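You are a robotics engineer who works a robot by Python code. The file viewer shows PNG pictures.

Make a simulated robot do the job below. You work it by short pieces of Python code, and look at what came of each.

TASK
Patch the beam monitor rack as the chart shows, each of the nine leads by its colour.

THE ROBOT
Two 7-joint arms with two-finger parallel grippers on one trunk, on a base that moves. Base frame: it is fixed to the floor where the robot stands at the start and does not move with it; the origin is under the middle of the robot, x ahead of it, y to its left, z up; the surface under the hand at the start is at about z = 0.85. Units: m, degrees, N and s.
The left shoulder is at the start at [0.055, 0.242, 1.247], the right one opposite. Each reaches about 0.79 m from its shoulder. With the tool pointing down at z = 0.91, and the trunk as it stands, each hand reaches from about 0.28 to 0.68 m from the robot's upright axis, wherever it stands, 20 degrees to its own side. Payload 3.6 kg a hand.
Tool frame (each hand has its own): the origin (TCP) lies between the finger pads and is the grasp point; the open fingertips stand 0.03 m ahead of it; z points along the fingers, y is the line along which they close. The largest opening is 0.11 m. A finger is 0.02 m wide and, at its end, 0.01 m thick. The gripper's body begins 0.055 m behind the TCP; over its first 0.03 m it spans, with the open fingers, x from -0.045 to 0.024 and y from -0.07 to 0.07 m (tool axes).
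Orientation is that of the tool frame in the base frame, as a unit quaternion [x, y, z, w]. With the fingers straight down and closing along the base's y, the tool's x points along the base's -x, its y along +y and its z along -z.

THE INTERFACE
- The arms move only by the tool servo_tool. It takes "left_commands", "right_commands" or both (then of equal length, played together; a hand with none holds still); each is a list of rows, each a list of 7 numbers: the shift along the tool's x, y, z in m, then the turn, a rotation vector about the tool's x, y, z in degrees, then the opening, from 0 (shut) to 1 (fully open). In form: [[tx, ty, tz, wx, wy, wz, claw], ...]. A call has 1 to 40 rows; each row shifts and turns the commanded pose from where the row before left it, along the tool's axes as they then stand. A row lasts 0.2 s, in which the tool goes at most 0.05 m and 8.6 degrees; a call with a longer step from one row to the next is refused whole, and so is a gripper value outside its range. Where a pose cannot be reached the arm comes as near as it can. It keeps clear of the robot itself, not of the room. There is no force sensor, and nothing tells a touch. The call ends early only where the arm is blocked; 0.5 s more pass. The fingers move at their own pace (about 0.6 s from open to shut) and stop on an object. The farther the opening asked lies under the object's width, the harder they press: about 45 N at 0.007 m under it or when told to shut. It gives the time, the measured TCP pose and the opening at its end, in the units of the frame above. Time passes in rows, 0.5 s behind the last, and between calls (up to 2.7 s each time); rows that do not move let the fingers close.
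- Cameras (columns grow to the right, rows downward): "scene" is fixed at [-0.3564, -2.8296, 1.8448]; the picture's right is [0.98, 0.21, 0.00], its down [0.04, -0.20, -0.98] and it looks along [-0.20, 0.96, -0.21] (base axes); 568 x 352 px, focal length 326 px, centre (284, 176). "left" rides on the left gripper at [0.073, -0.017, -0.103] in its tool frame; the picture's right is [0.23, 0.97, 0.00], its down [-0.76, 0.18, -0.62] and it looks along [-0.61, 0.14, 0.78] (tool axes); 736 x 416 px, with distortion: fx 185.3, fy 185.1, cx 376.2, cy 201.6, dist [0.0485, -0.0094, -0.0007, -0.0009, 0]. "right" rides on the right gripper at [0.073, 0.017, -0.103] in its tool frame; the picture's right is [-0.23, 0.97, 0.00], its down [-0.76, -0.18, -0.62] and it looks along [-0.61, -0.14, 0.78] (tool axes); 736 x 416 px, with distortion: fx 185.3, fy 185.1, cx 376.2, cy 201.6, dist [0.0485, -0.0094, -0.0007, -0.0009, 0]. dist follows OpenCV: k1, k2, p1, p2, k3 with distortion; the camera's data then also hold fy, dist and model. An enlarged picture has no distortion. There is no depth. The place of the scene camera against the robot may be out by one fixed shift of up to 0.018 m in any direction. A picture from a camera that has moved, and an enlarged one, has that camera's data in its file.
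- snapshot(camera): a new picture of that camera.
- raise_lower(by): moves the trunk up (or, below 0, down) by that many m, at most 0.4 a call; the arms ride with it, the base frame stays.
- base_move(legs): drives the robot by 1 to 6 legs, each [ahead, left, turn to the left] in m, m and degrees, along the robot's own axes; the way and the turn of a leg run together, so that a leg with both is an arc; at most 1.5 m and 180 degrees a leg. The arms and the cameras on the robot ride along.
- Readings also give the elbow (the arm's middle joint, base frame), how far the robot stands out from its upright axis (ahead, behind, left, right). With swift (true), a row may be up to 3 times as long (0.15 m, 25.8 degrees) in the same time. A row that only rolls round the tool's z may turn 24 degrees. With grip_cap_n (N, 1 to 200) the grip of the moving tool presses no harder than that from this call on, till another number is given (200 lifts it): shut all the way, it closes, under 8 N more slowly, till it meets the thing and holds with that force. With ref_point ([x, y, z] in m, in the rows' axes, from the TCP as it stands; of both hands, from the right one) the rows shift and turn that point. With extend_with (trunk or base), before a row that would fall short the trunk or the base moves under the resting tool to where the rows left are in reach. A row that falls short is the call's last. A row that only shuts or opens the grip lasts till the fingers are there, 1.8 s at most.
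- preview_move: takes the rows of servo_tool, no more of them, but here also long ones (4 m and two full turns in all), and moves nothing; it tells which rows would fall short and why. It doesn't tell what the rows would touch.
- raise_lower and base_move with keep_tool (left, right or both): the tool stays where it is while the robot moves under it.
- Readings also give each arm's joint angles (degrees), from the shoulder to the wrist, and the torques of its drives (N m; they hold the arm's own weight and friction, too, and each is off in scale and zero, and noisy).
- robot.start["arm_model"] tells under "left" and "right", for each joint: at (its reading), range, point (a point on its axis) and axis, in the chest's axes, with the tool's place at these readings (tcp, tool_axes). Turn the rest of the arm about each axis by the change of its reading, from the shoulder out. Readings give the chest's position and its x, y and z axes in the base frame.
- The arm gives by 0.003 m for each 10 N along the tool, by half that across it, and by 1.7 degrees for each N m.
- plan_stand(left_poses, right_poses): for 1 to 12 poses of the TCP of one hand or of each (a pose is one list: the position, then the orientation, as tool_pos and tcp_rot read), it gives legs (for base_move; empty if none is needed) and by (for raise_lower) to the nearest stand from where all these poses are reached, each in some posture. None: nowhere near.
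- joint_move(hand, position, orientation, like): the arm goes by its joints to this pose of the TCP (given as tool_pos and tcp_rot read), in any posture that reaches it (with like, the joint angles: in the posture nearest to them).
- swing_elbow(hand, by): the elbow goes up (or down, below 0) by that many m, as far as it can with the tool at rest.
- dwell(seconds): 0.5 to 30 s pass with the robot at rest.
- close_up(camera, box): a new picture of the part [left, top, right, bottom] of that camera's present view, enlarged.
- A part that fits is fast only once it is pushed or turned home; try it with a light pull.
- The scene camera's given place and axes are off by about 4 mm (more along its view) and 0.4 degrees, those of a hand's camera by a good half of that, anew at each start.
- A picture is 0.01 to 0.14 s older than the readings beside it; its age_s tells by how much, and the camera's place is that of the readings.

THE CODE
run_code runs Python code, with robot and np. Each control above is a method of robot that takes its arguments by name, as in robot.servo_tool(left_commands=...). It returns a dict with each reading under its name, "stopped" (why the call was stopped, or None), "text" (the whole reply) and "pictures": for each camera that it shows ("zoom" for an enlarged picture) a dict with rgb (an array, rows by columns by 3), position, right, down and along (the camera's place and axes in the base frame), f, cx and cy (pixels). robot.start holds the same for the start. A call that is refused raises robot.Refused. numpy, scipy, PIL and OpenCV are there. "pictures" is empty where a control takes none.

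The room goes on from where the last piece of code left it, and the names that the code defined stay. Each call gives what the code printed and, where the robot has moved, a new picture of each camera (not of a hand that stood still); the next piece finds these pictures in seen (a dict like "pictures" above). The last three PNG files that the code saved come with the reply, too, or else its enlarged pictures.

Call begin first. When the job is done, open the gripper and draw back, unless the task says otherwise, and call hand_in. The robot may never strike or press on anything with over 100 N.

Request:
begin()

```text
The code runs in /workdir/runs/start0.
time: 0.0
left_tool_pos: [0.4336, 0.1322, 1.2701]
left_tcp_rot: [-0.001, 1.0, 0.001, 0.0]
left_width: 0.1098
left_joint angles: [132.9, 30.7, -100.6, 95.3, 162.5, -118.5, 103.5]
left_joint torques: [13.4, -0.7, 5.5, -3.26, 0.09, 0.11, 0.06]
left_elbow: [0.2825, 0.3785, 1.4143]
right_tool_pos: [0.3775, -0.2301, 1.2377]
right_tcp_rot: [0.0, 1.0, 0.0, -0.001]
right_width: 0.11
right_joint angles: [122.6, 52.7, -87.0, 115.6, -112.2, 131.7, -161.5]
right_joint torques: [9.85, -2.37, 6.59, -2.08, 0.02, 0.06, 0.01]
right_elbow: [0.2415, -0.471, 1.3446]
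trunk travel left (down, up): [-0.362, 0.401]
robot x, y, heading: [-0.0016, 0.0021, 0.2]
stands out: [0.489, 0.27, 0.445, 0.537]
chest position: [0.0346, 0.0007, 1.248]
chest axes: [[0.9952, 0.0, -0.0982], [0.0, 1.0, 0.0001], [0.0982, -0.0001, 0.9952]]
at 0 s; pictures: scene, right, left
```

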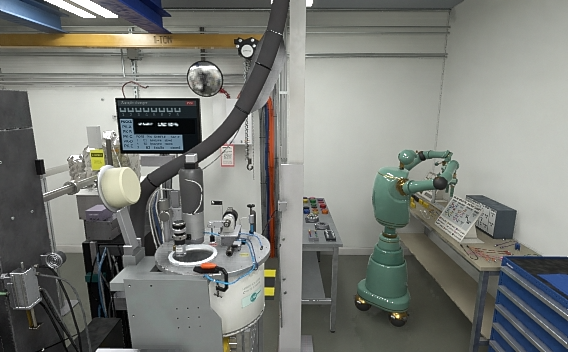

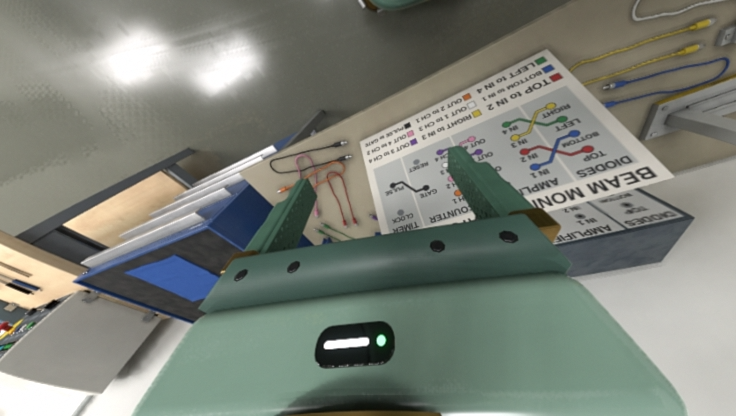

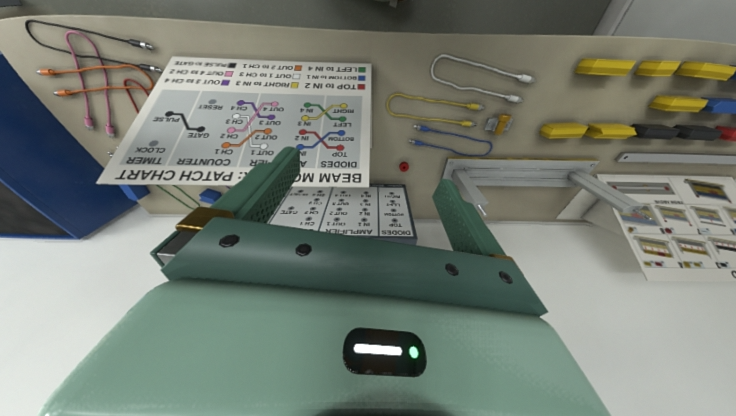

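```python
print(robot.start.keys())
for k,v in robot.start['pictures'].items(): print(k,{a:b for a,b in v.items() if a!='rgb'})
print(robot.start['arm_model'])
r=robot.close_up(camera='scene',box=[400,170,568,290])
r=robot.close_up(camera='left',box=[90,40,400,215])
r=robot.close_up(camera='left',box=[260,150,440,250])
```

```text
dict_keys(['stopped', 'text', 'time', 'left_tool_pos', 'left_tcp_rot', 'left_width', 'left_joint angles', 'left_joint torques', 'left_elbow', 'right_tool_pos', 'right_tcp_rot', 'right_width', 'right_joint angles', 'right_joint torques', 'right_elbow', 'trunk travel left (down, up)', 'robot x, y, heading', 'stands out', 'chest position', 'chest axes', 'pictures', 'arm_model'])
scene {'position': array([-0.3564, -2.8296,  1.8448]), 'right': array([0.9785, 0.2061, 0.    ]), 'down': array([ 0.0428, -0.2031, -0.9782]), 'along': array([-0.2016,  0.9572, -0.2075]), 'f': 326.4, 'cx': 284.0, 'cy': 176.0, 'age_s': 0.047}
right {'position': array([ 0.304 , -0.2128,  1.3402]), 'right': array([ 2.278e-01,  9.737e-01, -8.000e-04]), 'down': array([ 0.762 , -0.1778,  0.6227]), 'along': array([ 0.6062, -0.1424, -0.7824]), 'f': 185.3, 'cx': 376.2, 'cy': 201.6, 'fy': 185.1, 'dist': array([ 0.0485, -0.0094, -0.0007, -0.0009,  0.    ]), 'model': 'radial', 'age_s': 0.038}
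left {'position': array([0.3593, 0.115 , 1.3725]), 'right': array([-0.2275,  0.9737,  0.0012]), 'down': array([0.7619, 0.1773, 0.623 ]), 'along': array([ 0.6064,  0.1427, -0.7822]), 'f': 185.3, 'cx': 376.2, 'cy': 201.6, 'fy': 185.1, 'dist': array([ 0.0485, -0.0094, -0.0007, -0.0009,  0.    ]), 'model': 'radial', 'age_s': 0.032}
{'left': {'at': [132.89, 30.68, -100.65, 95.31, 162.48, -118.5, 103.49], 'range': [[-66.0, 170.0], [-23.0, 147.0], [-147.0, 147.0], [2.0, 144.0], [-164.0, 164.0], [-164.0, 164.0], [-172.0, 172.0]], 'point': [[0.0194, 0.1737, 0.0002], [0.0194, 0.2418, 0.0002], [0.0783, 0.2895, 0.055], [0.2303, 0.3763, 0.1889], [0.2898, 0.307, 0.2204], [0.3745, 0.1329, 0.25], [0.3799, 0.1329, 0.1953]], 'axis': [[0.0, -1.0, 0.0001], [-0.681, 0.0, 0.7323], [-0.6298, -0.5103, -0.5856], [0.6002, 0.1588, -0.7839], [-0.4327, 0.8888, -0.1512], [-0.8874, 0.2013, 0.4148], [-0.0985, 0.0003, 0.9951]], 'slides': [False, False, False, False, False, False, False], 'tcp': [0.3932, 0.1328, 0.061], 'tool_axes': [[-0.9951, -0.001, -0.0985], [-0.0009, 1.0, -0.0004], [0.0985, -0.0003, -0.9951]]}, 'right': {'at': [122.64, 52.74, -87.02, 115.6, -112.17, 131.73, -161.53], 'range': [[-66.0, 170.0], [-23.0, 147.0], [-147.0, 147.0], [2.0, 144.0], [-164.0, 164.0], [-164.0, 164.0], [-172.0, 172.0]], 'point': [[0.0194, -0.1736, 0.0002], [0.0194, -0.2416, 0.0002], [0.0671, -0.3161, 0.0308], [0.1971, -0.4723, 0.116], [0.2516, -0.4037, 0.1568], [0.3217, -0.2296, 0.2126], [0.3271, -0.2296, 0.1579]], 'axis': [[0.0, -1.0, 0.0001], [0.5398, 0.0, -0.8418], [0.5096, -0.7959, 0.3268], [-0.5738, -0.0314, 0.8184], [0.358, 0.8891, 0.2851], [-0.2242, 0.8211, -0.5249], [0.098, -0.0003, -0.9952]], 'slides': [False, False, False, False, False, False, False], 'tcp': [0.3403, -0.2296, 0.0236], 'tool_axes': [[-0.9952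, -0.0003, -0.098], [-0.0003, 1.0, -0.0003], [0.098, -0.0003, -0.9952]]}}
at 0 s; pictures: 002_zoom.png, 003_zoom.png, 004_zoom.png
```

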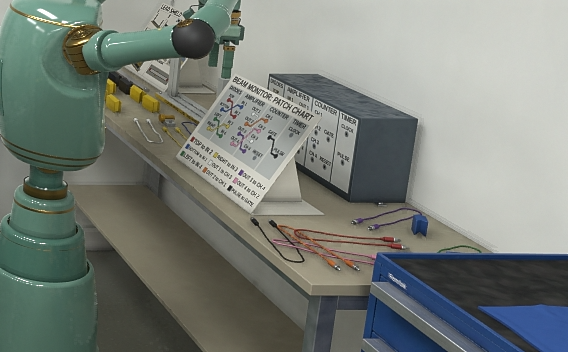

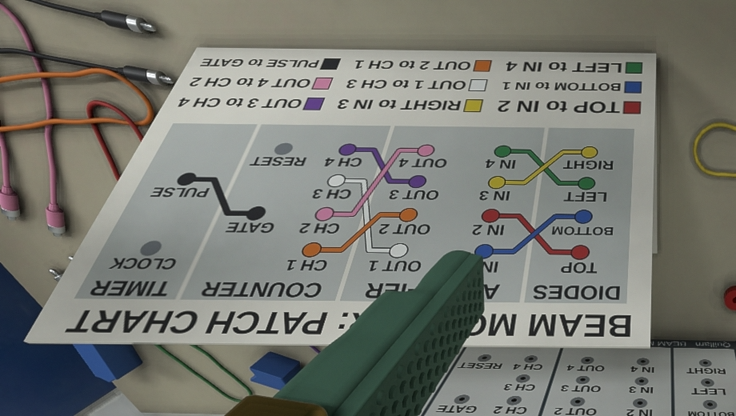

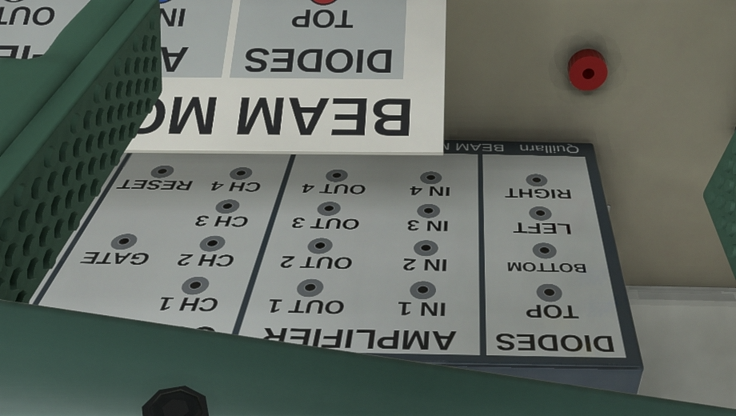

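```python
src = r'''
import numpy as np, cv2, time
from PIL import Image, ImageDraw
from scipy.spatial.transform import Rotation as Rot, Slerp
np.set_printoptions(precision=4, suppress=True, linewidth=160)
def Kof(p): return np.array([[p['f'],0,p['cx']],[0,p.get('fy',p['f']),p['cy']],[0,0,1.]])
def Rof(p): return np.array([p['right'],p['down'],p['along']],float)
def ray(p,uv):
    uv=np.array(uv,float).reshape(-1,1,2)
    d=p.get('dist',None)
    if d is None: d=np.zeros(5)
    n=cv2.undistortPointsIter(uv,Kof(p),np.array(d,float),None,None,(cv2.TERM_CRITERIA_COUNT|cv2.TERM_CRITERIA_EPS,50,1e-9)).reshape(-1,2)
    v=np.c_[n,np.ones(len(n))]@Rof(p)
    v/=np.linalg.norm(v,axis=1)[:,None]
    return v if len(v)>1 else v[0]
def proj(p,P):
    P=np.array(P,float).reshape(-1,3)
    c=(P-p['position'])@Rof(p).T
    d=p.get('dist',None)
    if d is None: d=np.zeros(5)
    uv,_=cv2.projectPoints(c,np.zeros(3),np.zeros(3),Kof(p),np.array(d,float))
    uv=uv.reshape(-1,2)
    return uv if len(uv)>1 else uv[0]
def onz(p,uv,z):
    v=ray(p,uv); o=np.array(p['position'])
    if v.ndim==1: return o+v*(z-o[2])/v[2]
    return o+v*((z-o[2])/v[:,2])[:,None]
def onplane(p,uv,P0,n):
    v=ray(p,uv); o=np.array(p['position']); n=np.array(n,float)
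    t=((np.array(P0)-o)@n)/(v@n)
    return o+v*t if v.ndim==1 else o+v*t[:,None]
def tri(obs):
    A=np.zeros((3,3));b=np.zeros(3);L=[]
    for p,uv in obs:
        v=ray(p,uv);M=np.eye(3)-np.outer(v,v);A+=M;b+=M@p['position'];L.append((M,np.array(p['position'])))
    X=np.linalg.solve(A,b)
    return X,[round(float(np.linalg.norm(M@(X-o))),4) for M,o in L]
def save(a,name):
    Image.fromarray(np.clip(a,0,255).astype(np.uint8)).save(name)
def ortho(p,O,ex,ey,w,h,res):
    # image pixel (i,j) = O + ex*i*res + ey*j*res
    I,J=np.meshgrid(np.arange(w),np.arange(h))
    P=np.array(O)+I.reshape(-1,1)*res*np.array(ex)+J.reshape(-1,1)*res*np.array(ey)
    c=(P-p['position'])@Rof(p).T
    x=c[:,0]/c[:,2];y=c[:,1]/c[:,2]
    d=p.get('dist',None)
    r2=x*x+y*y
    if d is not None:
        k1,k2,p1,p2,k3=d
        f=1+k1*r2+k2*r2*r2
        x,y=x*f+2*p1*x*y+p2*(r2+2*x*x),y*f+p1*(r2+2*y*y)+2*p2*x*y
    u=x*p['f']+p['cx'];v=y*p.get('fy',p['f'])+p['cy']
    bad=(c[:,2]<=0)|(r2>5.5)
    u[bad]=-100
    return cv2.remap(np.ascontiguousarray(p['rgb']),u.reshape(h,w).astype(np.float32),v.reshape(h,w).astype(np.float32),cv2.INTER_CUBIC)
'''
open('lib0.py','w').write(src); exec(src)
S0=robot.start['pictures']
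print(robot.start['text'])
r=robot.close_up(camera='left',box=[400,30,560,180]); z1=r['pictures']['zoom']
print({a:b for a,b in z1.items() if a!='rgb'}, z1['rgb'].shape)
r=robot.close_up(camera='right',box=[250,120,420,250]); z2=r['pictures']['zoom']
r=robot.close_up(camera='scene',box=[430,185,525,265]); z3=r['pictures']['zoom']
```

```text
time: 0.0
left_tool_pos: [0.4336, 0.1322, 1.2701]
left_tcp_rot: [-0.001, 1.0, 0.001, 0.0]
left_width: 0.1098
left_joint angles: [132.9, 30.7, -100.6, 95.3, 162.5, -118.5, 103.5]
left_joint torques: [13.4, -0.7, 5.5, -3.26, 0.09, 0.11, 0.06]
left_elbow: [0.2825, 0.3785, 1.4143]
right_tool_pos: [0.3775, -0.2301, 1.2377]
right_tcp_rot: [0.0, 1.0, 0.0, -0.001]
right_width: 0.11
right_joint angles: [122.6, 52.7, -87.0, 115.6, -112.2, 131.7, -161.5]
right_joint torques: [9.85, -2.37, 6.59, -2.08, 0.02, 0.06, 0.01]
right_elbow: [0.2415, -0.471, 1.3446]
trunk travel left (down, up): [-0.362, 0.401]
robot x, y, heading: [-0.0016, 0.0021, 0.2]
stands out: [0.489, 0.27, 0.445, 0.537]
chest position: [0.0346, 0.0007, 1.248]
chest axes: [[0.9952, 0.0, -0.0982], [0.0, 1.0, 0.0001], [0.0982, -0.0001, 0.9952]]
{'position': array([0.3593, 0.115 , 1.3725]), 'right': array([-0.2275,  0.9737,  0.0012]), 'down': array([0.7619, 0.1773, 0.623 ]), 'along': array([ 0.6064,  0.1427, -0.7822]), 'f': 531.0, 'cx': 80.2, 'cy': 475.4, 'age_s': 0.032} (416, 736, 3)
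at 0 s; pictures: 005_zoom.png, 006_zoom.png, 007_zoom.png
```

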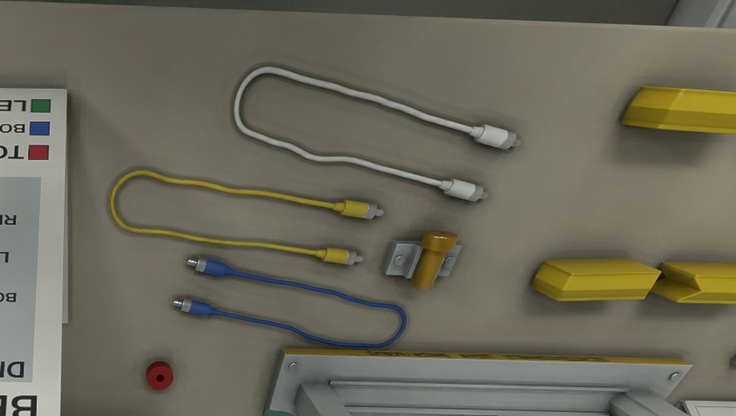

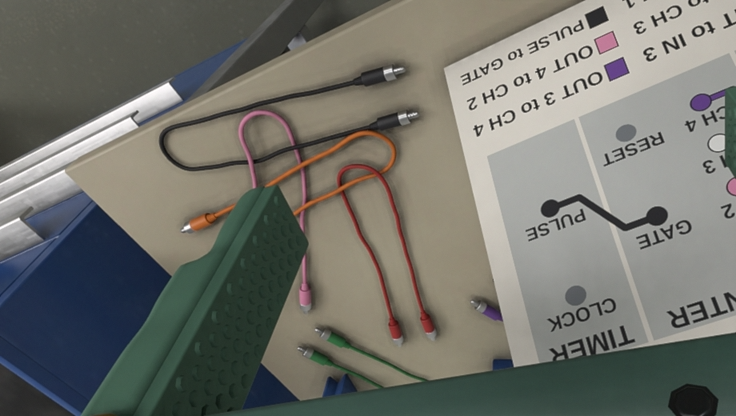

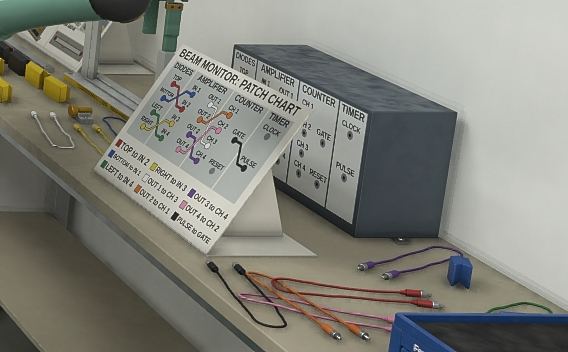

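```python
L=S0['left'];R=S0['right'];SC=S0['scene']
print('chart BL',tri([(L,(372,63)),(R,(547,50)),(z3,(96,170))]))
print('chart BR',tri([(L,(170,57)),(R,(360,140)),(z3,(207,254))]))
print('chart TL',tri([(L,(369,186)),(R,(673,177)),(z3,(180,44))]))
print('chart TR',tri([(L,(97,183)),(z3,(311,108))]))
print('rack top left front',tri([(L,(417,238)),(R,(694,217)),(z3,(234,45))]))
print('rack bottom right front',onz(z3,(355,237),0.85), onz(z3,(440,235),0.85))
print('stand',onz(z3,(317,256),0.85), onz(z3,(211,255),0.85))
a=ortho(L,[1.1,0.8,0.85],[0,-1,0],[-1,0,0],1200,600,0.0015);save(a,'a.png')
a=ortho(R,[1.1,0.8,0.85],[0,-1,0],[-1,0,0],1200,600,0.0015);save(a,'b.png')
```

```text
chart BL (array([0.3841, 0.1157, 0.8403]), [0.0043, 0.007, 0.0043])
chart BR (array([ 0.4722, -0.3027,  0.8467]), [0.0098, 0.0059, 0.0067])
chart TL (array([0.5282, 0.1451, 1.1061]), [0.0061, 0.0066, 0.0119])
chart TR (array([ 0.6165, -0.2687,  1.1083]), [0.0083, 0.0083])
rack top left front (array([0.6706, 0.291 , 1.0739]), [0.0057, 0.006, 0.0111])
rack bottom right front [ 0.7369 -0.19    0.85  ] [ 0.8865 -0.1494  0.85  ]
stand [ 0.6407 -0.2934  0.85  ] [ 0.4662 -0.3259  0.85  ]
at 0 s; pictures: a.png, b.png
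```

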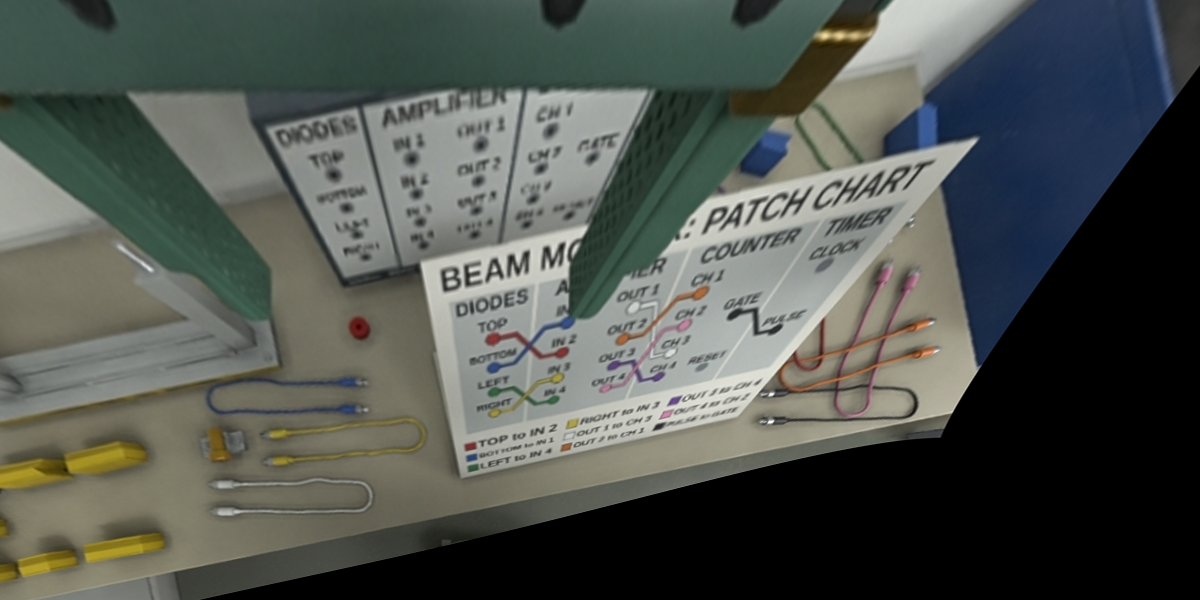

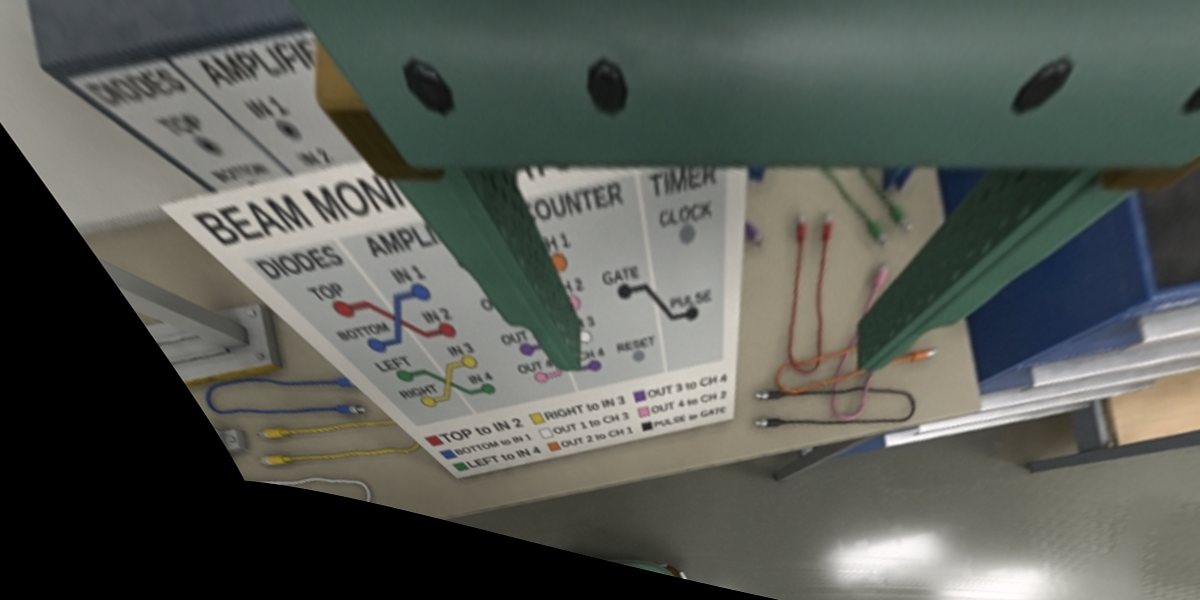

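```python
src = r'''
ST={}
def upd(r):
    for k,v in r.items():
        if k not in('pictures','text','arm_model'): ST[k]=v
    return r
def pose(h):
    return np.array(ST[h+'_tool_pos'],float), Rot.from_quat(ST[h+'_tcp_rot']).as_matrix()
CMD={}; GRIP={'left':1.0,'right':1.0}
def Rz(a): return Rot.from_euler('z',a,degrees=True).as_matrix()
def Ry(a): return Rot.from_euler('y',a,degrees=True).as_matrix()
def Rx(a): return Rot.from_euler('x',a,degrees=True).as_matrix()
RD=np.diag([-1.,1,-1])
def rows_between(p0,R0,p1,R1,g,step=0.04,astep=8.0,n=None):
    rv=Rot.from_matrix(R0.T@R1).as_rotvec()
    if n is None: n=max(1,int(np.ceil(np.linalg.norm(p1-p0)/step-1e-9)),int(np.ceil(np.degrees(np.linalg.norm(rv))/astep-1e-9)))
    rows=[];Rc=R0.copy();dR=Rot.from_rotvec(rv/n).as_matrix()
    for i in range(n):
        rows.append([float(x) for x in list(Rc.T@((p1-p0)/n))+list(np.degrees(rv/n))+[g]])
        Rc=Rc@dR
    return rows
def mkrows(h,wps,g=None,step=0.04,astep=8.0,start=None):
    p,R=start if start is not None else pose(h)
    if g is None: g=GRIP[h]
    rows=[]
    for w in wps:
        p1=np.array(w[0],float) if w[0] is not None else p
        R1=w[1] if w[1] is not None else R
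        rows+=rows_between(p,R,p1,R1,g,step,astep); p,R=p1,R1
    return rows,(p,R)
def err(h,p,R):
    q,Q=pose(h)
    return (q-p), np.degrees(Rot.from_matrix(Q@R.T).as_rotvec())
PIC={}
def keep(r):
    upd(r)
    for k,v in r.get('pictures',{}).items(): PIC[k]=v
    return r
def go(h,wps,g=None,step=0.04,astep=8.0,quiet=False,start=None,**kw):
    if g is not None: GRIP[h]=g
    rows,(p,R)=mkrows(h,wps,g,step,astep,start)
    for i in range(0,len(rows),40):
        r=keep(robot.servo_tool(**{h+'_commands':rows[i:i+40]},**kw))
        if r['stopped']:
            print('STOPPED',r['stopped']); break
    e=err(h,p,R)
    if not quiet: print(h,'at',pose(h)[0],'err mm',np.round(e[0]*1000,1),'deg',np.round(e[1],1),'w',ST[h+'_width'],'q',ST[h+'_joint angles'])
    return r
def prev(h,wps,start=None):
    rows,_=mkrows(h,wps,None,0.3,40,start)
    r=robot.preview_move(**{h+'_commands':rows}); print(r['text']); return r
def snap(c):
    r=robot.snapshot(camera=c); PIC[c]=r['pictures'][c]; return PIC[c]
def zoom(c,box):
    r=robot.close_up(camera=c,box=[int(round(x)) for x in box]); return r['pictures']['zoom']
def zoomat(c,P,w=130):
    uv=proj(PIC[c],P); W,H=(568,352) if c=='scene' else (736,416)
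    h=w*H/W
    x0=np.clip(uv[0]-w/2,0,W-w);y0=np.clip(uv[1]-h/2,0,H-h)
    return zoom(c,[x0,y0,x0+w,y0+h])
'''
open('lib1.py','w').write(src); exec(src)
upd(robot.start)
Rb=Rz(11.8)
prev('left',[([0.62,0.13,1.27],Rb@RD)])
prev('right',[([0.62,-0.30,1.27],Rb@RD)])
```

```text
left hand would fall short: row 1 (row 1: the arm is stretched; short by 0.012 m and 1.0 degrees; the last pose is in reach with the trunk moved by 0.15 m; with extend_with the robot looks for a place from which the rows are in reach)
right hand would fall short: row 1 (row 1: joint 7 at its end (1 is at the shoulder); short by 0.185 m and 9.0 degrees; the last pose is in reach with the trunk moved by 0.05 m; with extend_with the robot looks for a place from which the rows are in reach)
at 0 s; pictures: scene
```

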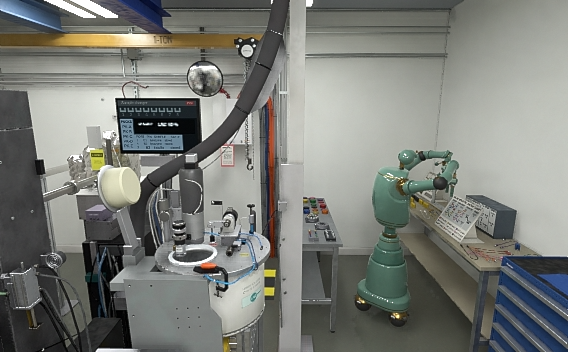

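```python
src = r'''
AM=robot.start['arm_model']
def fk_chest(h,q,full=False):
    m=AM[h];T=np.eye(4);pts=[];axs=[]
    for i in range(7):
        a=np.array(m['axis'][i]);a=a/np.linalg.norm(a);p=np.array(m['point'][i])
        pts.append(T[:3,:3]@p+T[:3,3]);axs.append(T[:3,:3]@a)
        th=np.radians(q[i]-m['at'][i]);K=np.array([[0,-a[2],a[1]],[a[2],0,-a[0]],[-a[1],a[0],0]])
        R=np.eye(3)+np.sin(th)*K+(1-np.cos(th))*K@K
        E=np.eye(4);E[:3,:3]=R;E[:3,3]=p-R@p;T=T@E
    P=T[:3,:3]@np.array(m['tcp'])+T[:3,3];R=T[:3,:3]@np.array(m['tool_axes']).T
    return (P,R,np.array(pts),np.array(axs)) if full else (P,R)
def chest():
    return np.array(ST['chest position']),np.array(ST['chest axes']).T
def fk(h,q,ch=None):
    c,C=ch or chest();P,R,pts,axs=fk_chest(h,q,True)
    return c+C@P,C@R,pts@C.T+c,axs@C.T
def ik(h,P,R,q0,ch=None,it=80,center=0.0):
    lo,hi=np.array(AM[h]['range']).T;q=np.array(q0,float)
    for k in range(it):
        p,r,pts,axs=fk(h,q,ch)
        e=np.r_[P-p,0.3*Rot.from_matrix(R@r.T).as_rotvec()]
        J=np.r_[np.cross(axs,p-pts).T,0.3*axs.T]
        Jp=J.T@np.linalg.inv(J@J.T+1e-4*np.eye(6))
        dq=np.degrees(Jp@e)
        if center and k<it-15:
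            x=(q-(lo+hi)/2)/((hi-lo)/2); dq+=(np.eye(7)-Jp@J)@(-center*x**3)
        elif np.linalg.norm(e)<2e-4: break
        m=np.abs(dq).max()
        if m>20: dq*=20/m
        q=np.clip(q+dq,lo+2,hi-2)
    return q,np.linalg.norm(e)
def iks(h,P,R,ch=None,n=20,seed=0):
    rg=np.random.default_rng(seed);lo,hi=np.array(AM[h]['range']).T;out=[]
    for i in range(n):
        q,e=ik(h,np.array(P),R,rg.uniform(lo,hi),ch,center=15)
        if e<2e-3 and not any(np.abs(q-o[1]).max()<20 for o in out):
            out.append((float(np.minimum(q-lo,hi-q).min()),q,fk(h,q,ch)[2][3]))
    out.sort(key=lambda o:-o[0]); return out
'''
open('lib2.py','w').write(src); exec(src)
for h in ('left','right'):
    p,r,pts,axs=fk(h,ST[h+'_joint angles']);print(p,pose(h)[0]);print(r);print(pts)
r=keep(robot.raise_lower(by=0.12));print(r['text'])
r=keep(robot.base_move(legs=[[0,0,11.6]]));print(r['text'])
```

```text
[0.4318 0.1334 1.2705] [0.4336 0.1322 1.2701]
[[-1.     -0.001   0.0006]
 [-0.0011  1.     -0.0013]
 [-0.0006 -0.0013 -1.    ]]
[[0.0539 0.1744 1.2463]
 [0.0539 0.2425 1.2463]
 [0.1179 0.2902 1.2951]
 [0.2823 0.3771 1.4134]
 [0.3446 0.3078 1.439 ]
 [0.4317 0.1337 1.4604]
 [0.4318 0.1337 1.4054]]
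[ 0.3757 -0.2287  1.2379] [ 0.3775 -0.2301  1.2377]
[[-1.     -0.0007  0.0003]
 [-0.0006  1.     -0.0004]
 [-0.0003 -0.0004 -1.    ]]
[[ 0.0539 -0.1729  1.2463]
 [ 0.0539 -0.2409  1.2463]
 [ 0.1045 -0.3154  1.272 ]
 [ 0.2424 -0.4715  1.344 ]
 [ 0.3006 -0.4028  1.3792]
 [ 0.3757 -0.2287  1.4278]
 [ 0.3757 -0.2287  1.3729]]
time: 2.0
left_tool_pos: [0.4337, 0.1316, 1.3895]
left_tcp_rot: [0.0, 1.0, 0.002, 0.002]
left_width: 0.1098
left_joint angles: [133.4, 27.3, -109.4, 90.1, 162.6, -112.4, 93.9]
left_joint torques: [14.33, -0.75, 5.52, -3.79, 0.09, 0.01, 0.08]
left_elbow: [0.2542, 0.3611, 1.5527]
right_tool_pos: [0.3777, -0.2307, 1.3568]
right_tcp_rot: [0.0, 1.0, 0.0, -0.001]
right_width: 0.11
right_joint angles: [124.6, 50.5, -96.3, 110.7, -107.6, 125.0, -162.4]
right_joint torques: [10.92, -3.08, 7.22, -2.42, 0.05, 0.17, -0.03]
right_elbow: [0.2189, -0.4649, 1.4844]
trunk travel left (down, up): [-0.482, 0.281]
robot x, y, heading: [-0.0016, 0.0021, 0.2]
stands out: [0.488, 0.27, 0.434, 0.531]
chest position: [0.0139, -0.0003, 1.368]
chest axes: [[0.9994, 0.0, -0.0351], [0.0, 1.0, 0.0001], [0.0351, -0.0001, 0.9994]]
time: 3.6
left_tool_pos: [0.3981, 0.2167, 1.3898]
left_tcp_rot: [-0.101, 0.995, 0.0, -0.002]
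left_width: 0.1098
left_joint angles: [133.3, 27.2, -109.5, 89.6, 163.2, -112.8, 93.7]
left_joint torques: [14.3, -0.37, 4.92, -2.75, 0.0, 0.14, 0.07]
left_elbow: [0.1809, 0.4046, 1.5549]
right_tool_pos: [0.4156, -0.1492, 1.3573]
right_tcp_rot: [-0.101, 0.995, 0.0, -0.001]
right_width: 0.11
right_joint angles: [124.6, 50.5, -96.3, 110.7, -107.6, 125.0, -162.4]
right_joint torques: [10.24, -2.63, 6.87, -2.14, 0.0, 0.07, 0.0]
right_elbow: [0.3061, -0.41, 1.4842]
trunk travel left (down, up): [-0.481, 0.282]
robot x, y, heading: [-0.0039, 0.0024, 11.3]
stands out: [0.489, 0.287, 0.434, 0.53]
chest position: [0.0111, 0.003, 1.3678]
chest axes: [[0.9795, 0.1982, -0.0345], [-0.1983, 0.9801, -0.0001], [0.0338, 0.007, 0.9994]]
at 4 s; pictures: scene, right, left
```

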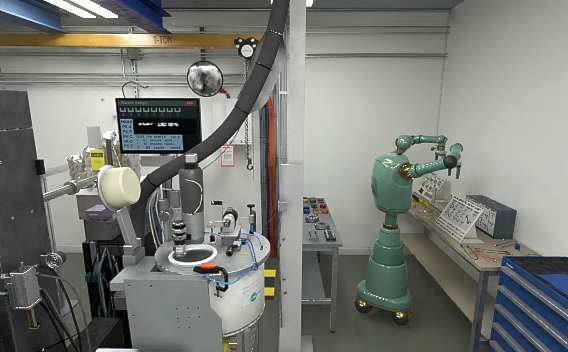

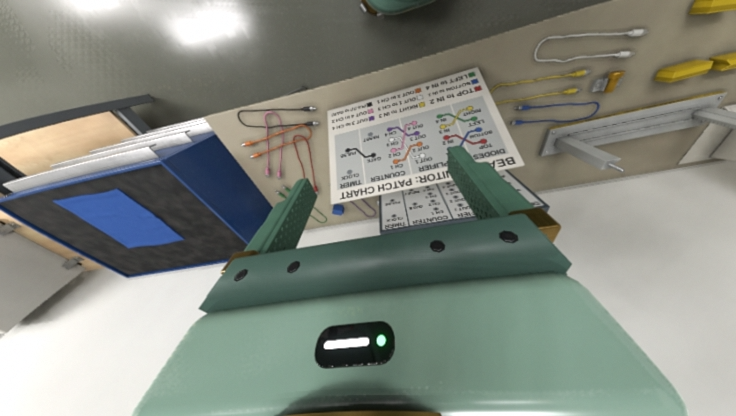

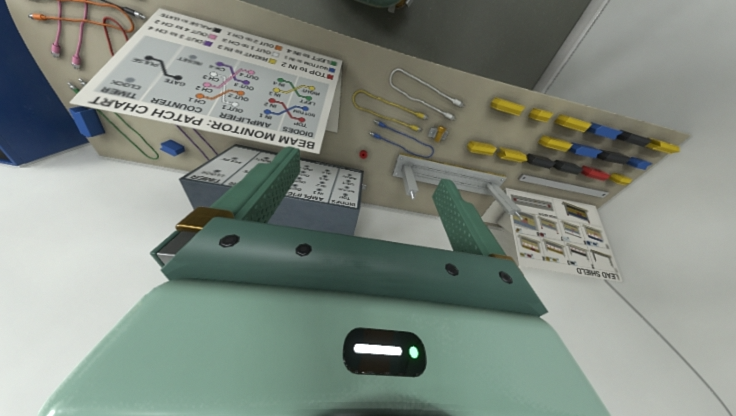

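```python
src=r'''
TH=11.8
Rb=Rz(TH)
def B(u,v,z): return Rb@np.array([u,v,z],float)
def toB(P): return np.array(P)@Rb
def RT(tilt=0,yaw=0,roll=0):
    # camera on far/upper side; tilt>0 fingers point forward
    return Rb@Rz(yaw)@Ry(-tilt)@np.diag([1.,-1,-1])@Rz(roll)
def top(p,u1,v1,w,h,res,z=0.85):
    return ortho(p,B(u1,v1,z),B(0,-1,0),B(-1,0,0),w,h,res)
'''
open('lib3.py','w').write(src); exec(src)
for n,P in [('BL',[0.3841, 0.1157, 0.8403]),('BR',[ 0.4722, -0.3027,  0.8467]),('TL',[0.5282, 0.1451, 1.1061]),('TR',[ 0.6165, -0.2687,  1.1083]),('rackTL',[0.6706, 0.291 , 1.0739]),('rackBR',[ 0.7369, -0.19 ,   0.85  ]),('standBack',[ 0.6407, -0.2934,  0.85  ])]: print(n,toB(P))
for h,P in (('left',B(0.62,0.15,1.25)),('right',B(0.62,-0.35,1.22))):
    for o in iks(h,P,RT(40)): print(h,o)
```

```text
BL [0.3996 0.0347 0.8403]
BR [ 0.4003 -0.3929  0.8467]
TL [0.5467 0.034  1.1061]
TR [ 0.5485 -0.3891  1.1083]
rackTL [0.7159 0.1477 1.0739]
rackBR [ 0.6825 -0.3367  0.85  ]
standBack [ 0.5672 -0.4182  0.85  ]
left (51.709232368467056, array([ 82.2649,  28.7092, -70.3112,  87.0638,  77.2985, -97.0891, -96.0276]), array([0.236 , 0.4234, 1.3287]))
left (30.100239707278718, array([ 106.4091,   29.3152, -106.4227,   87.0505, -133.8998,   72.7164,   47.2127]), array([0.2299, 0.4249, 1.4306]))
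left (12.756750653347032, array([ 53.1242, -10.2432,  -4.8278,  87.0513, 127.9143, 122.9942, -37.0782]), array([0.2456, 0.238 , 1.1978]))
right (49.00442079622242, array([  93.216 ,   53.4082,  -92.2413,   85.3086,   84.6299,  -65.2892, -122.9956]), array([ 0.3294, -0.4169,  1.3709]))
right (46.2407966482362, array([  70.5032,   49.4996,  -57.2446,   85.3237,   78.3475,  -82.283 , -125.7592]), array([ 0.3294, -0.4049,  1.3012]))
right (32.747648879062496, array([  92.6711,   53.4218,  -91.4166,   85.2834, -131.2524,   65.6803,   21.1358]), array([ 0.3294, -0.417 ,  1.3693]))
right (13.594019079087774, array([ 57.3137,  -9.406 ,  32.3333,  85.2987, 126.2279, 114.7246, -69.127 ]), array([ 0.335 , -0.1417,  1.2112]))
right (4.979722335465937, array([-52.317 , 142.0203,  28.5868,  85.3075, -95.2097,  29.8021,  39.9128]), array([ 0.3311, -0.3633,  1.4953]))
at 4 s; pictures: none, as the robot has not moved
```

```python
def jm(h,P,R,like=None):
    kw={} if like is None else {'like':[float(x) for x in like]}
    r=keep(robot.joint_move(hand=h,position=[float(x) for x in P],orientation=[float(x) for x in Rot.from_matrix(R).as_quat()],**kw))
    print(h,r['stopped'],toB(pose(h)[0]),ST[h+'_joint angles']); return r
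jm('left',B(0.52,0.2,1.36),RT(40),[82,29,-70,100,77,-97,-96])
jm('right',B(0.52,-0.35,1.36),RT(40),[85,50,-80,100,80,-75,-123])
```

```text
left None [0.5215 0.2002 1.3606] [101.4, 45.4, -75.5, 110.2, 102.7, -109.6, -82.1]
right None [ 0.5214 -0.3506  1.3603] [99.3, 64.8, -73.0, 106.3, 103.2, -97.4, -109.9]
at 12 s; pictures: scene, right, left
```

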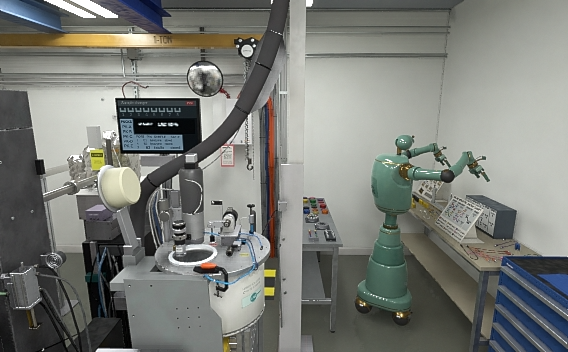

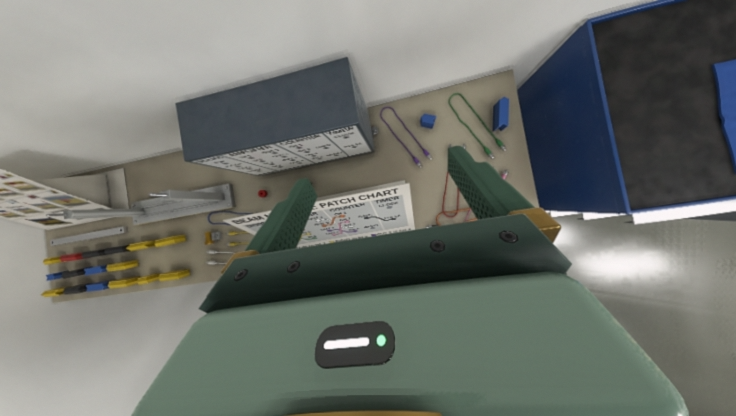

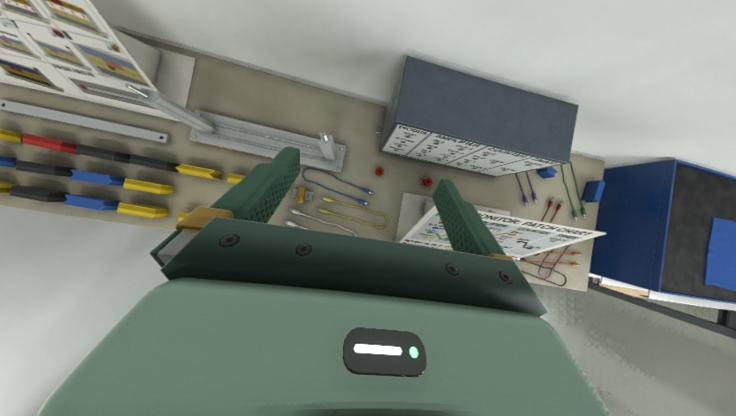

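```python
VL1=seen['left'];VR1=seen['right']
go('left',[(B(0.53,0.17,1.17),RT(50,-20))])
go('right',[(B(0.55,-0.50,1.17),RT(45,15))])
VL2=snap('left');VR2=snap('right')
z=zoom('left',[300,60,660,280]);z=zoom('right',[130,60,490,280])
```

```text
left at [0.4836 0.2744 1.1694] err mm [-0.4 -0.4 -0.6] deg [ 0.   0.2 -0.3] w 0.1098 q [69.2, 51.2, -76.3, 116.4, 55.9, -68.3, -107.3]
right at [ 0.6353 -0.3664  1.1837] err mm [-5.3 10.6 13.7] deg [-0.4  0.6 -1.4] w 0.11 q [66.8, 75.5, -66.5, 86.6, 101.6, -51.8, -172.0]
at 16 s; pictures: scene, right, left, 021_zoom.png, 022_zoom.png
```

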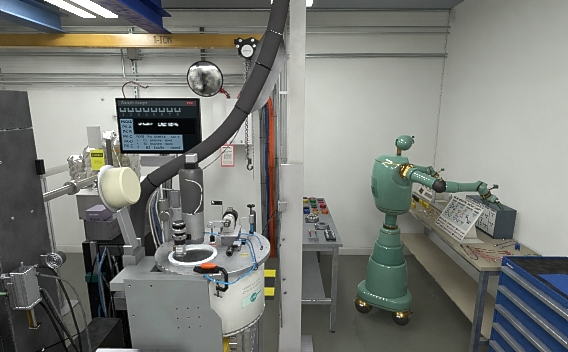

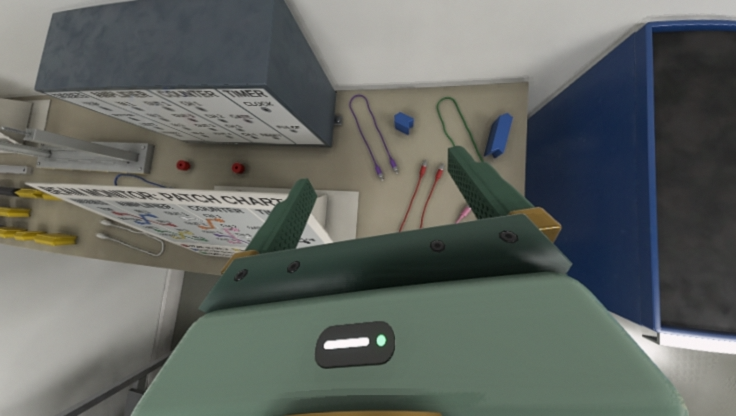

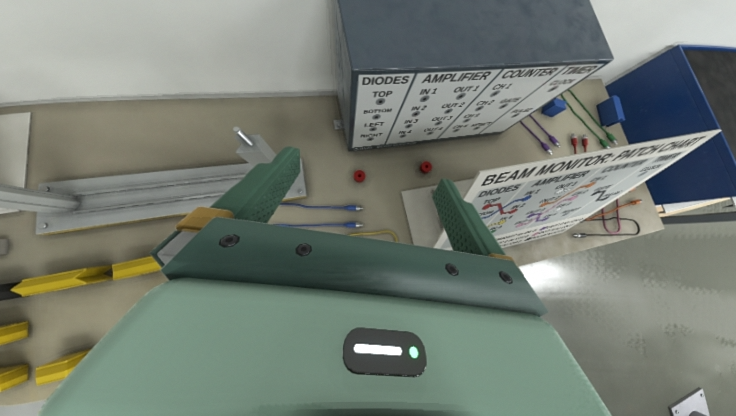

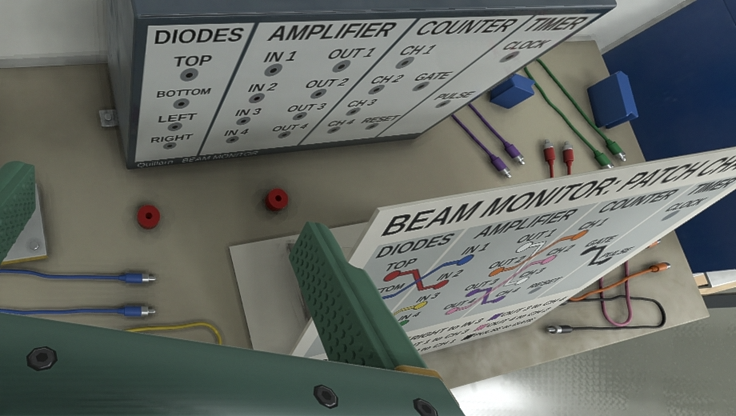

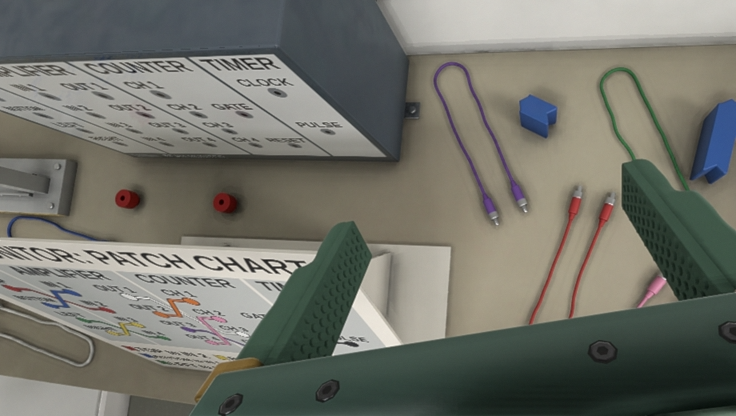

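```python
zl=zoom('left',[300,60,660,280]);zr=zoom('right',[130,60,490,280])
import os
print(os.listdir('.'))
im=Image.open('004_zoom.png');print(im.info)
for n,a,b in [('CLOCK',(510,57),(278,92)),('PULSE',(443,103),(329,131)),('GATE',(420,86),(243,114)),('RESET',(370,126),(292,144)),('CH1',(404,62),(157,94)),('CH2',(376,89),(200,114)),('CH3',(354,111),(231,131)),('CH4',(334,129),(254,145)),('nut1',(148,216),(125,198)),('nut2',(276,199),(224,202)),('footL',(230,246),(182,237)),('rackTR',(617,2),(277,50))]:
    X,e=tri([(zl,a),(zr,b)]);print(n,toB(X),e)
X,e=tri([(VL2,(721,130)),(VL1,(606,233)),(VR1,(410,183))]);print('chartTR',toB(X),e)
X,e=tri([(VL2,(481,170)),(VR2,(26,184)),(VR1,(216,221))]);print('chartTL',toB(X),e)
save(top(VL2,0.95,0.65,1400,650,0.001),'a.png');save(top(VR2,0.95,0.65,1400,650,0.001),'b.png')
```

```text
['now.json', '.link', 'lib3.py', '.new', 'a.png', '.mark', '.shown', 'lib0.py', 'lib2.py', 'printed.txt', 'pics', 'lib1.py', 'b.png']
Traceback (most recent call last):
  File "code9", line 4, in <module>
    im=Image.open('004_zoom.png');print(im.info)
FileNotFoundError: [Errno 2] No such file or directory: '004_zoom.png'
at 16 s; pictures: 024_zoom.png, 025_zoom.png
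```

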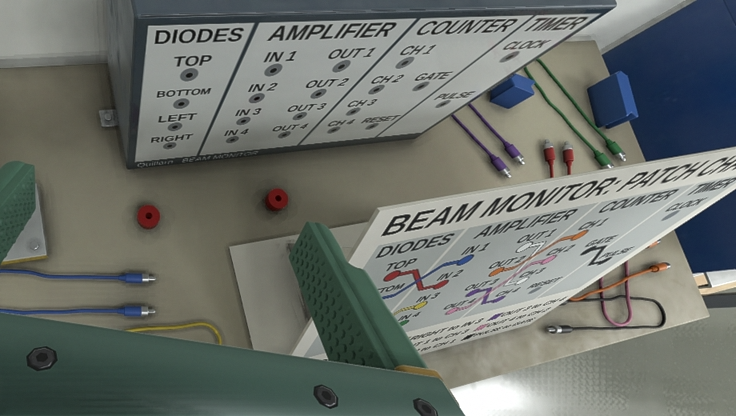

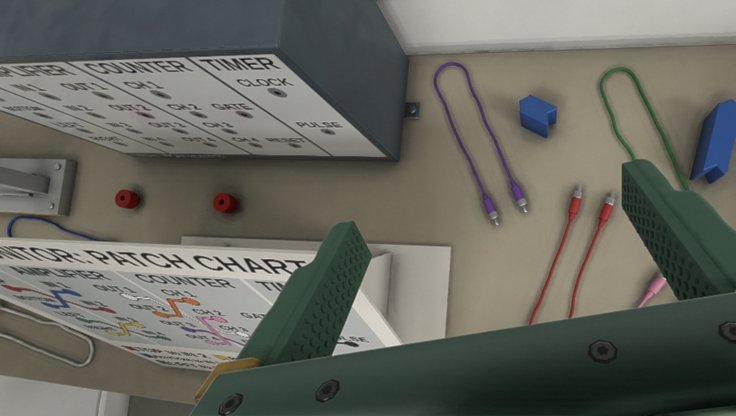

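```python
for n,a,b in [('CLOCK',(510,57),(278,92)),('PULSE',(443,103),(329,131)),('GATE',(420,86),(243,114)),('RESET',(370,126),(292,144)),('CH1',(404,62),(157,94)),('CH2',(376,89),(200,114)),('CH3',(354,111),(231,131)),('CH4',(334,129),(254,145)),('nut1',(148,216),(125,198)),('nut2',(276,199),(224,202)),('footL',(230,246),(182,237)),('rackTR',(617,2),(277,50))]:
    X,e=tri([(zl,a),(zr,b)]);print(n,toB(X),e)
X,e=tri([(VL2,(721,130)),(VL1,(606,233)),(VR1,(410,183))]);print('chartTR',toB(X),e)
X,e=tri([(VL2,(481,170)),(VR2,(26,184)),(VR1,(216,221))]);print('chartTL',toB(X),e)
save(top(VL2,0.95,0.65,1400,650,0.001),'a.png');save(top(VR2,0.95,0.65,1400,650,0.001),'b.png')
```

```text
CLOCK [ 0.7075 -0.253   1.0223] [0.0001, 0.0001]
PULSE [ 0.7084 -0.2534  0.9414] [0.0003, 0.0003]
GATE [ 0.7082 -0.1776  0.9822] [0.0001, 0.0001]
RESET [ 0.7086 -0.1756  0.9023] [0.0008, 0.0008]
CH1 [ 0.7083 -0.118   1.0234] [0.0001, 0.0001]
CH2 [ 0.7097 -0.1212  0.9808] [0.0002, 0.0002]
CH3 [ 0.7089 -0.1222  0.9413] [0.0001, 0.0001]
CH4 [ 0.708  -0.1199  0.9032] [0.0001, 0.0001]
nut1 [0.6407 0.1365 0.8606] [0.001, 0.001]
nut2 [ 0.6395 -0.0395  0.8594] [0.0008, 0.0008]
footL [0.5868 0.036  0.8503] [0.0002, 0.0002]
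rackTR [ 0.7088 -0.2986  1.0812] [0.0032, 0.0032]
chartTR [ 0.5496 -0.3872  1.113 ] [0.001, 0.0003, 0.0008]
chartTL [0.5455 0.0409 1.1157] [0.0025, 0.0055, 0.0047]
at 16 s; pictures: a.png, b.png
```

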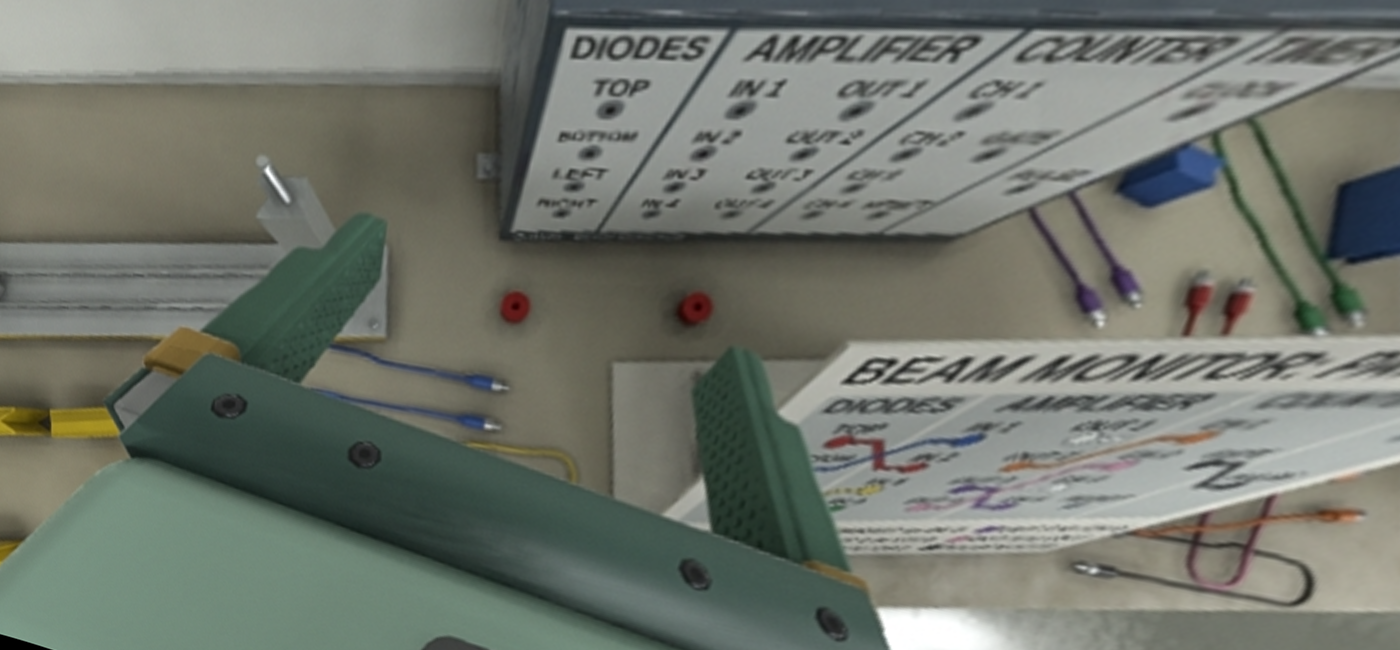

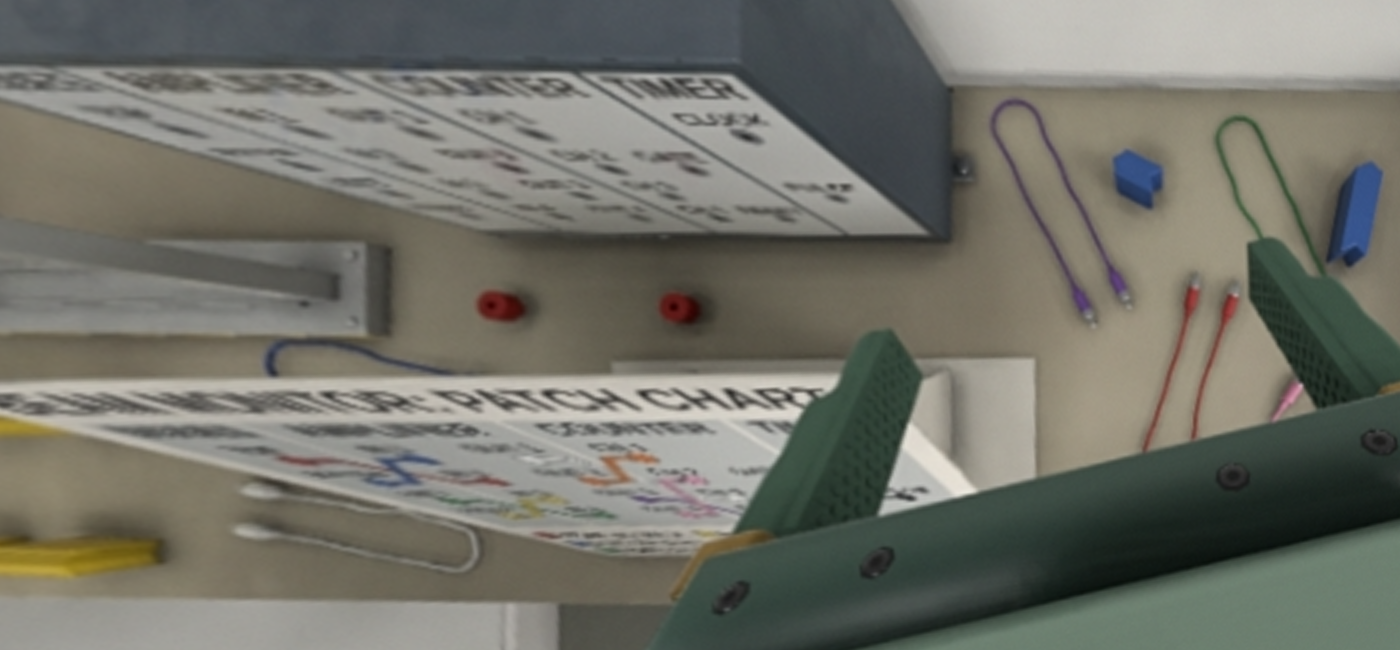

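```python
z=zoom('scene',[440,195,500,250]); zs=z
z=zoom('right',[360,140,470,200])
z=zoom('left',[300,160,470,255])
```

```text
at 16 s; pictures: 026_zoom.png, 027_zoom.png, 028_zoom.png
```

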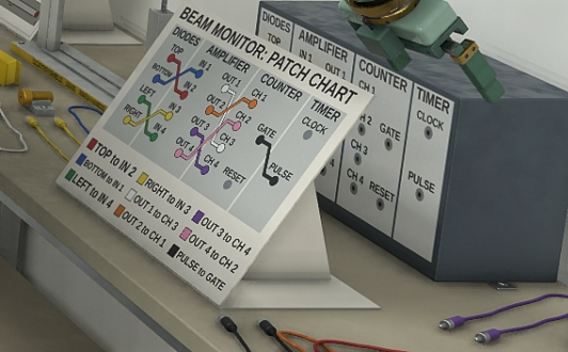

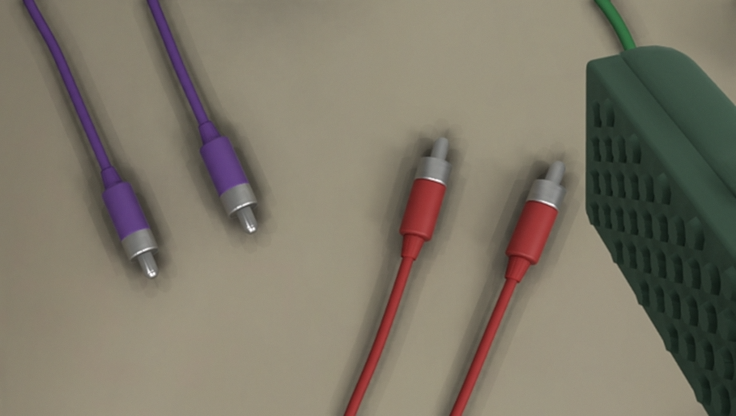

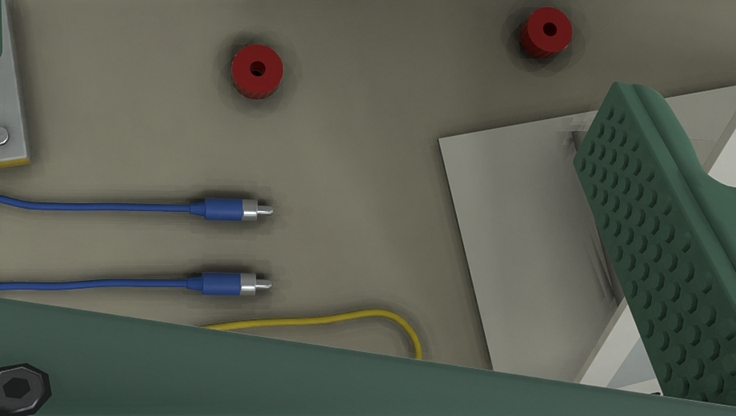

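```python
def Raxes(x,z):
    x=np.array(x,float);z=np.array(z,float);x/=np.linalg.norm(x);z/=np.linalg.norm(z)
    return Rb@np.array([x,np.cross(z,x),z]).T
dn=np.array([-0.49,0,-0.872])
Pc=np.array([0.548,-0.176,1.113])+dn*0.02
for h in('left','right'):
  for sx in(1,-1):
    for o in iks(h,B(*Pc),Raxes([0,sx,0],dn),n=12): print(h,sx,o[0],o[1].round(0),toB(o[2]))
print(ST)
```

```text
{'stopped': None, 'time': 15.7, 'left_tool_pos': [0.4838, 0.2761, 1.171], 'left_tcp_rot': [0.905, -0.066, 0.42, 0.031], 'left_width': 0.1098, 'left_joint angles': [69.6, 51.4, -76.2, 116.5, 56.5, -68.4, -107.4], 'left_joint torques': [12.7, 1.8, 6.15, 1.42, -0.48, 0.3, -0.03], 'left_elbow': [0.1348, 0.5046, 1.287], 'right_tool_pos': [0.6353, -0.3664, 1.1837], 'right_tcp_rot': [0.904, 0.204, 0.368, -0.082], 'right_width': 0.11, 'right_joint angles': [66.8, 75.5, -66.5, 86.6, 101.6, -51.8, -172.0], 'right_joint torques': [10.22, 5.3, 8.14, 1.13, -0.05, 0.66, 0.03], 'right_elbow': [0.2389, -0.5014, 1.3303], 'trunk travel left (down, up)': [-0.481, 0.282], 'robot x, y, heading': [-0.0039, 0.0024, 11.3], 'stands out': [0.592, 0.287, 0.536, 0.599], 'chest position': [0.0131, 0.0045, 1.3643], 'chest axes': [[0.9796, 0.1979, -0.0358], [-0.198, 0.9802, -0.0001], [0.0351, 0.0072, 0.9994]], "left joints allow a turn about the tool's z of": [110.0, -330.0], 'right hand out of reach, approached as far as the arm can': 'row 7 (row 7: joint 7 at its end (1 is at the shoulder); short by 0.02 m and 1.0 degrees)', "right joints allow a turn about the tool's z of": [340.0, 0.0]}
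at 16 s; pictures: none, as the robot has not moved
```

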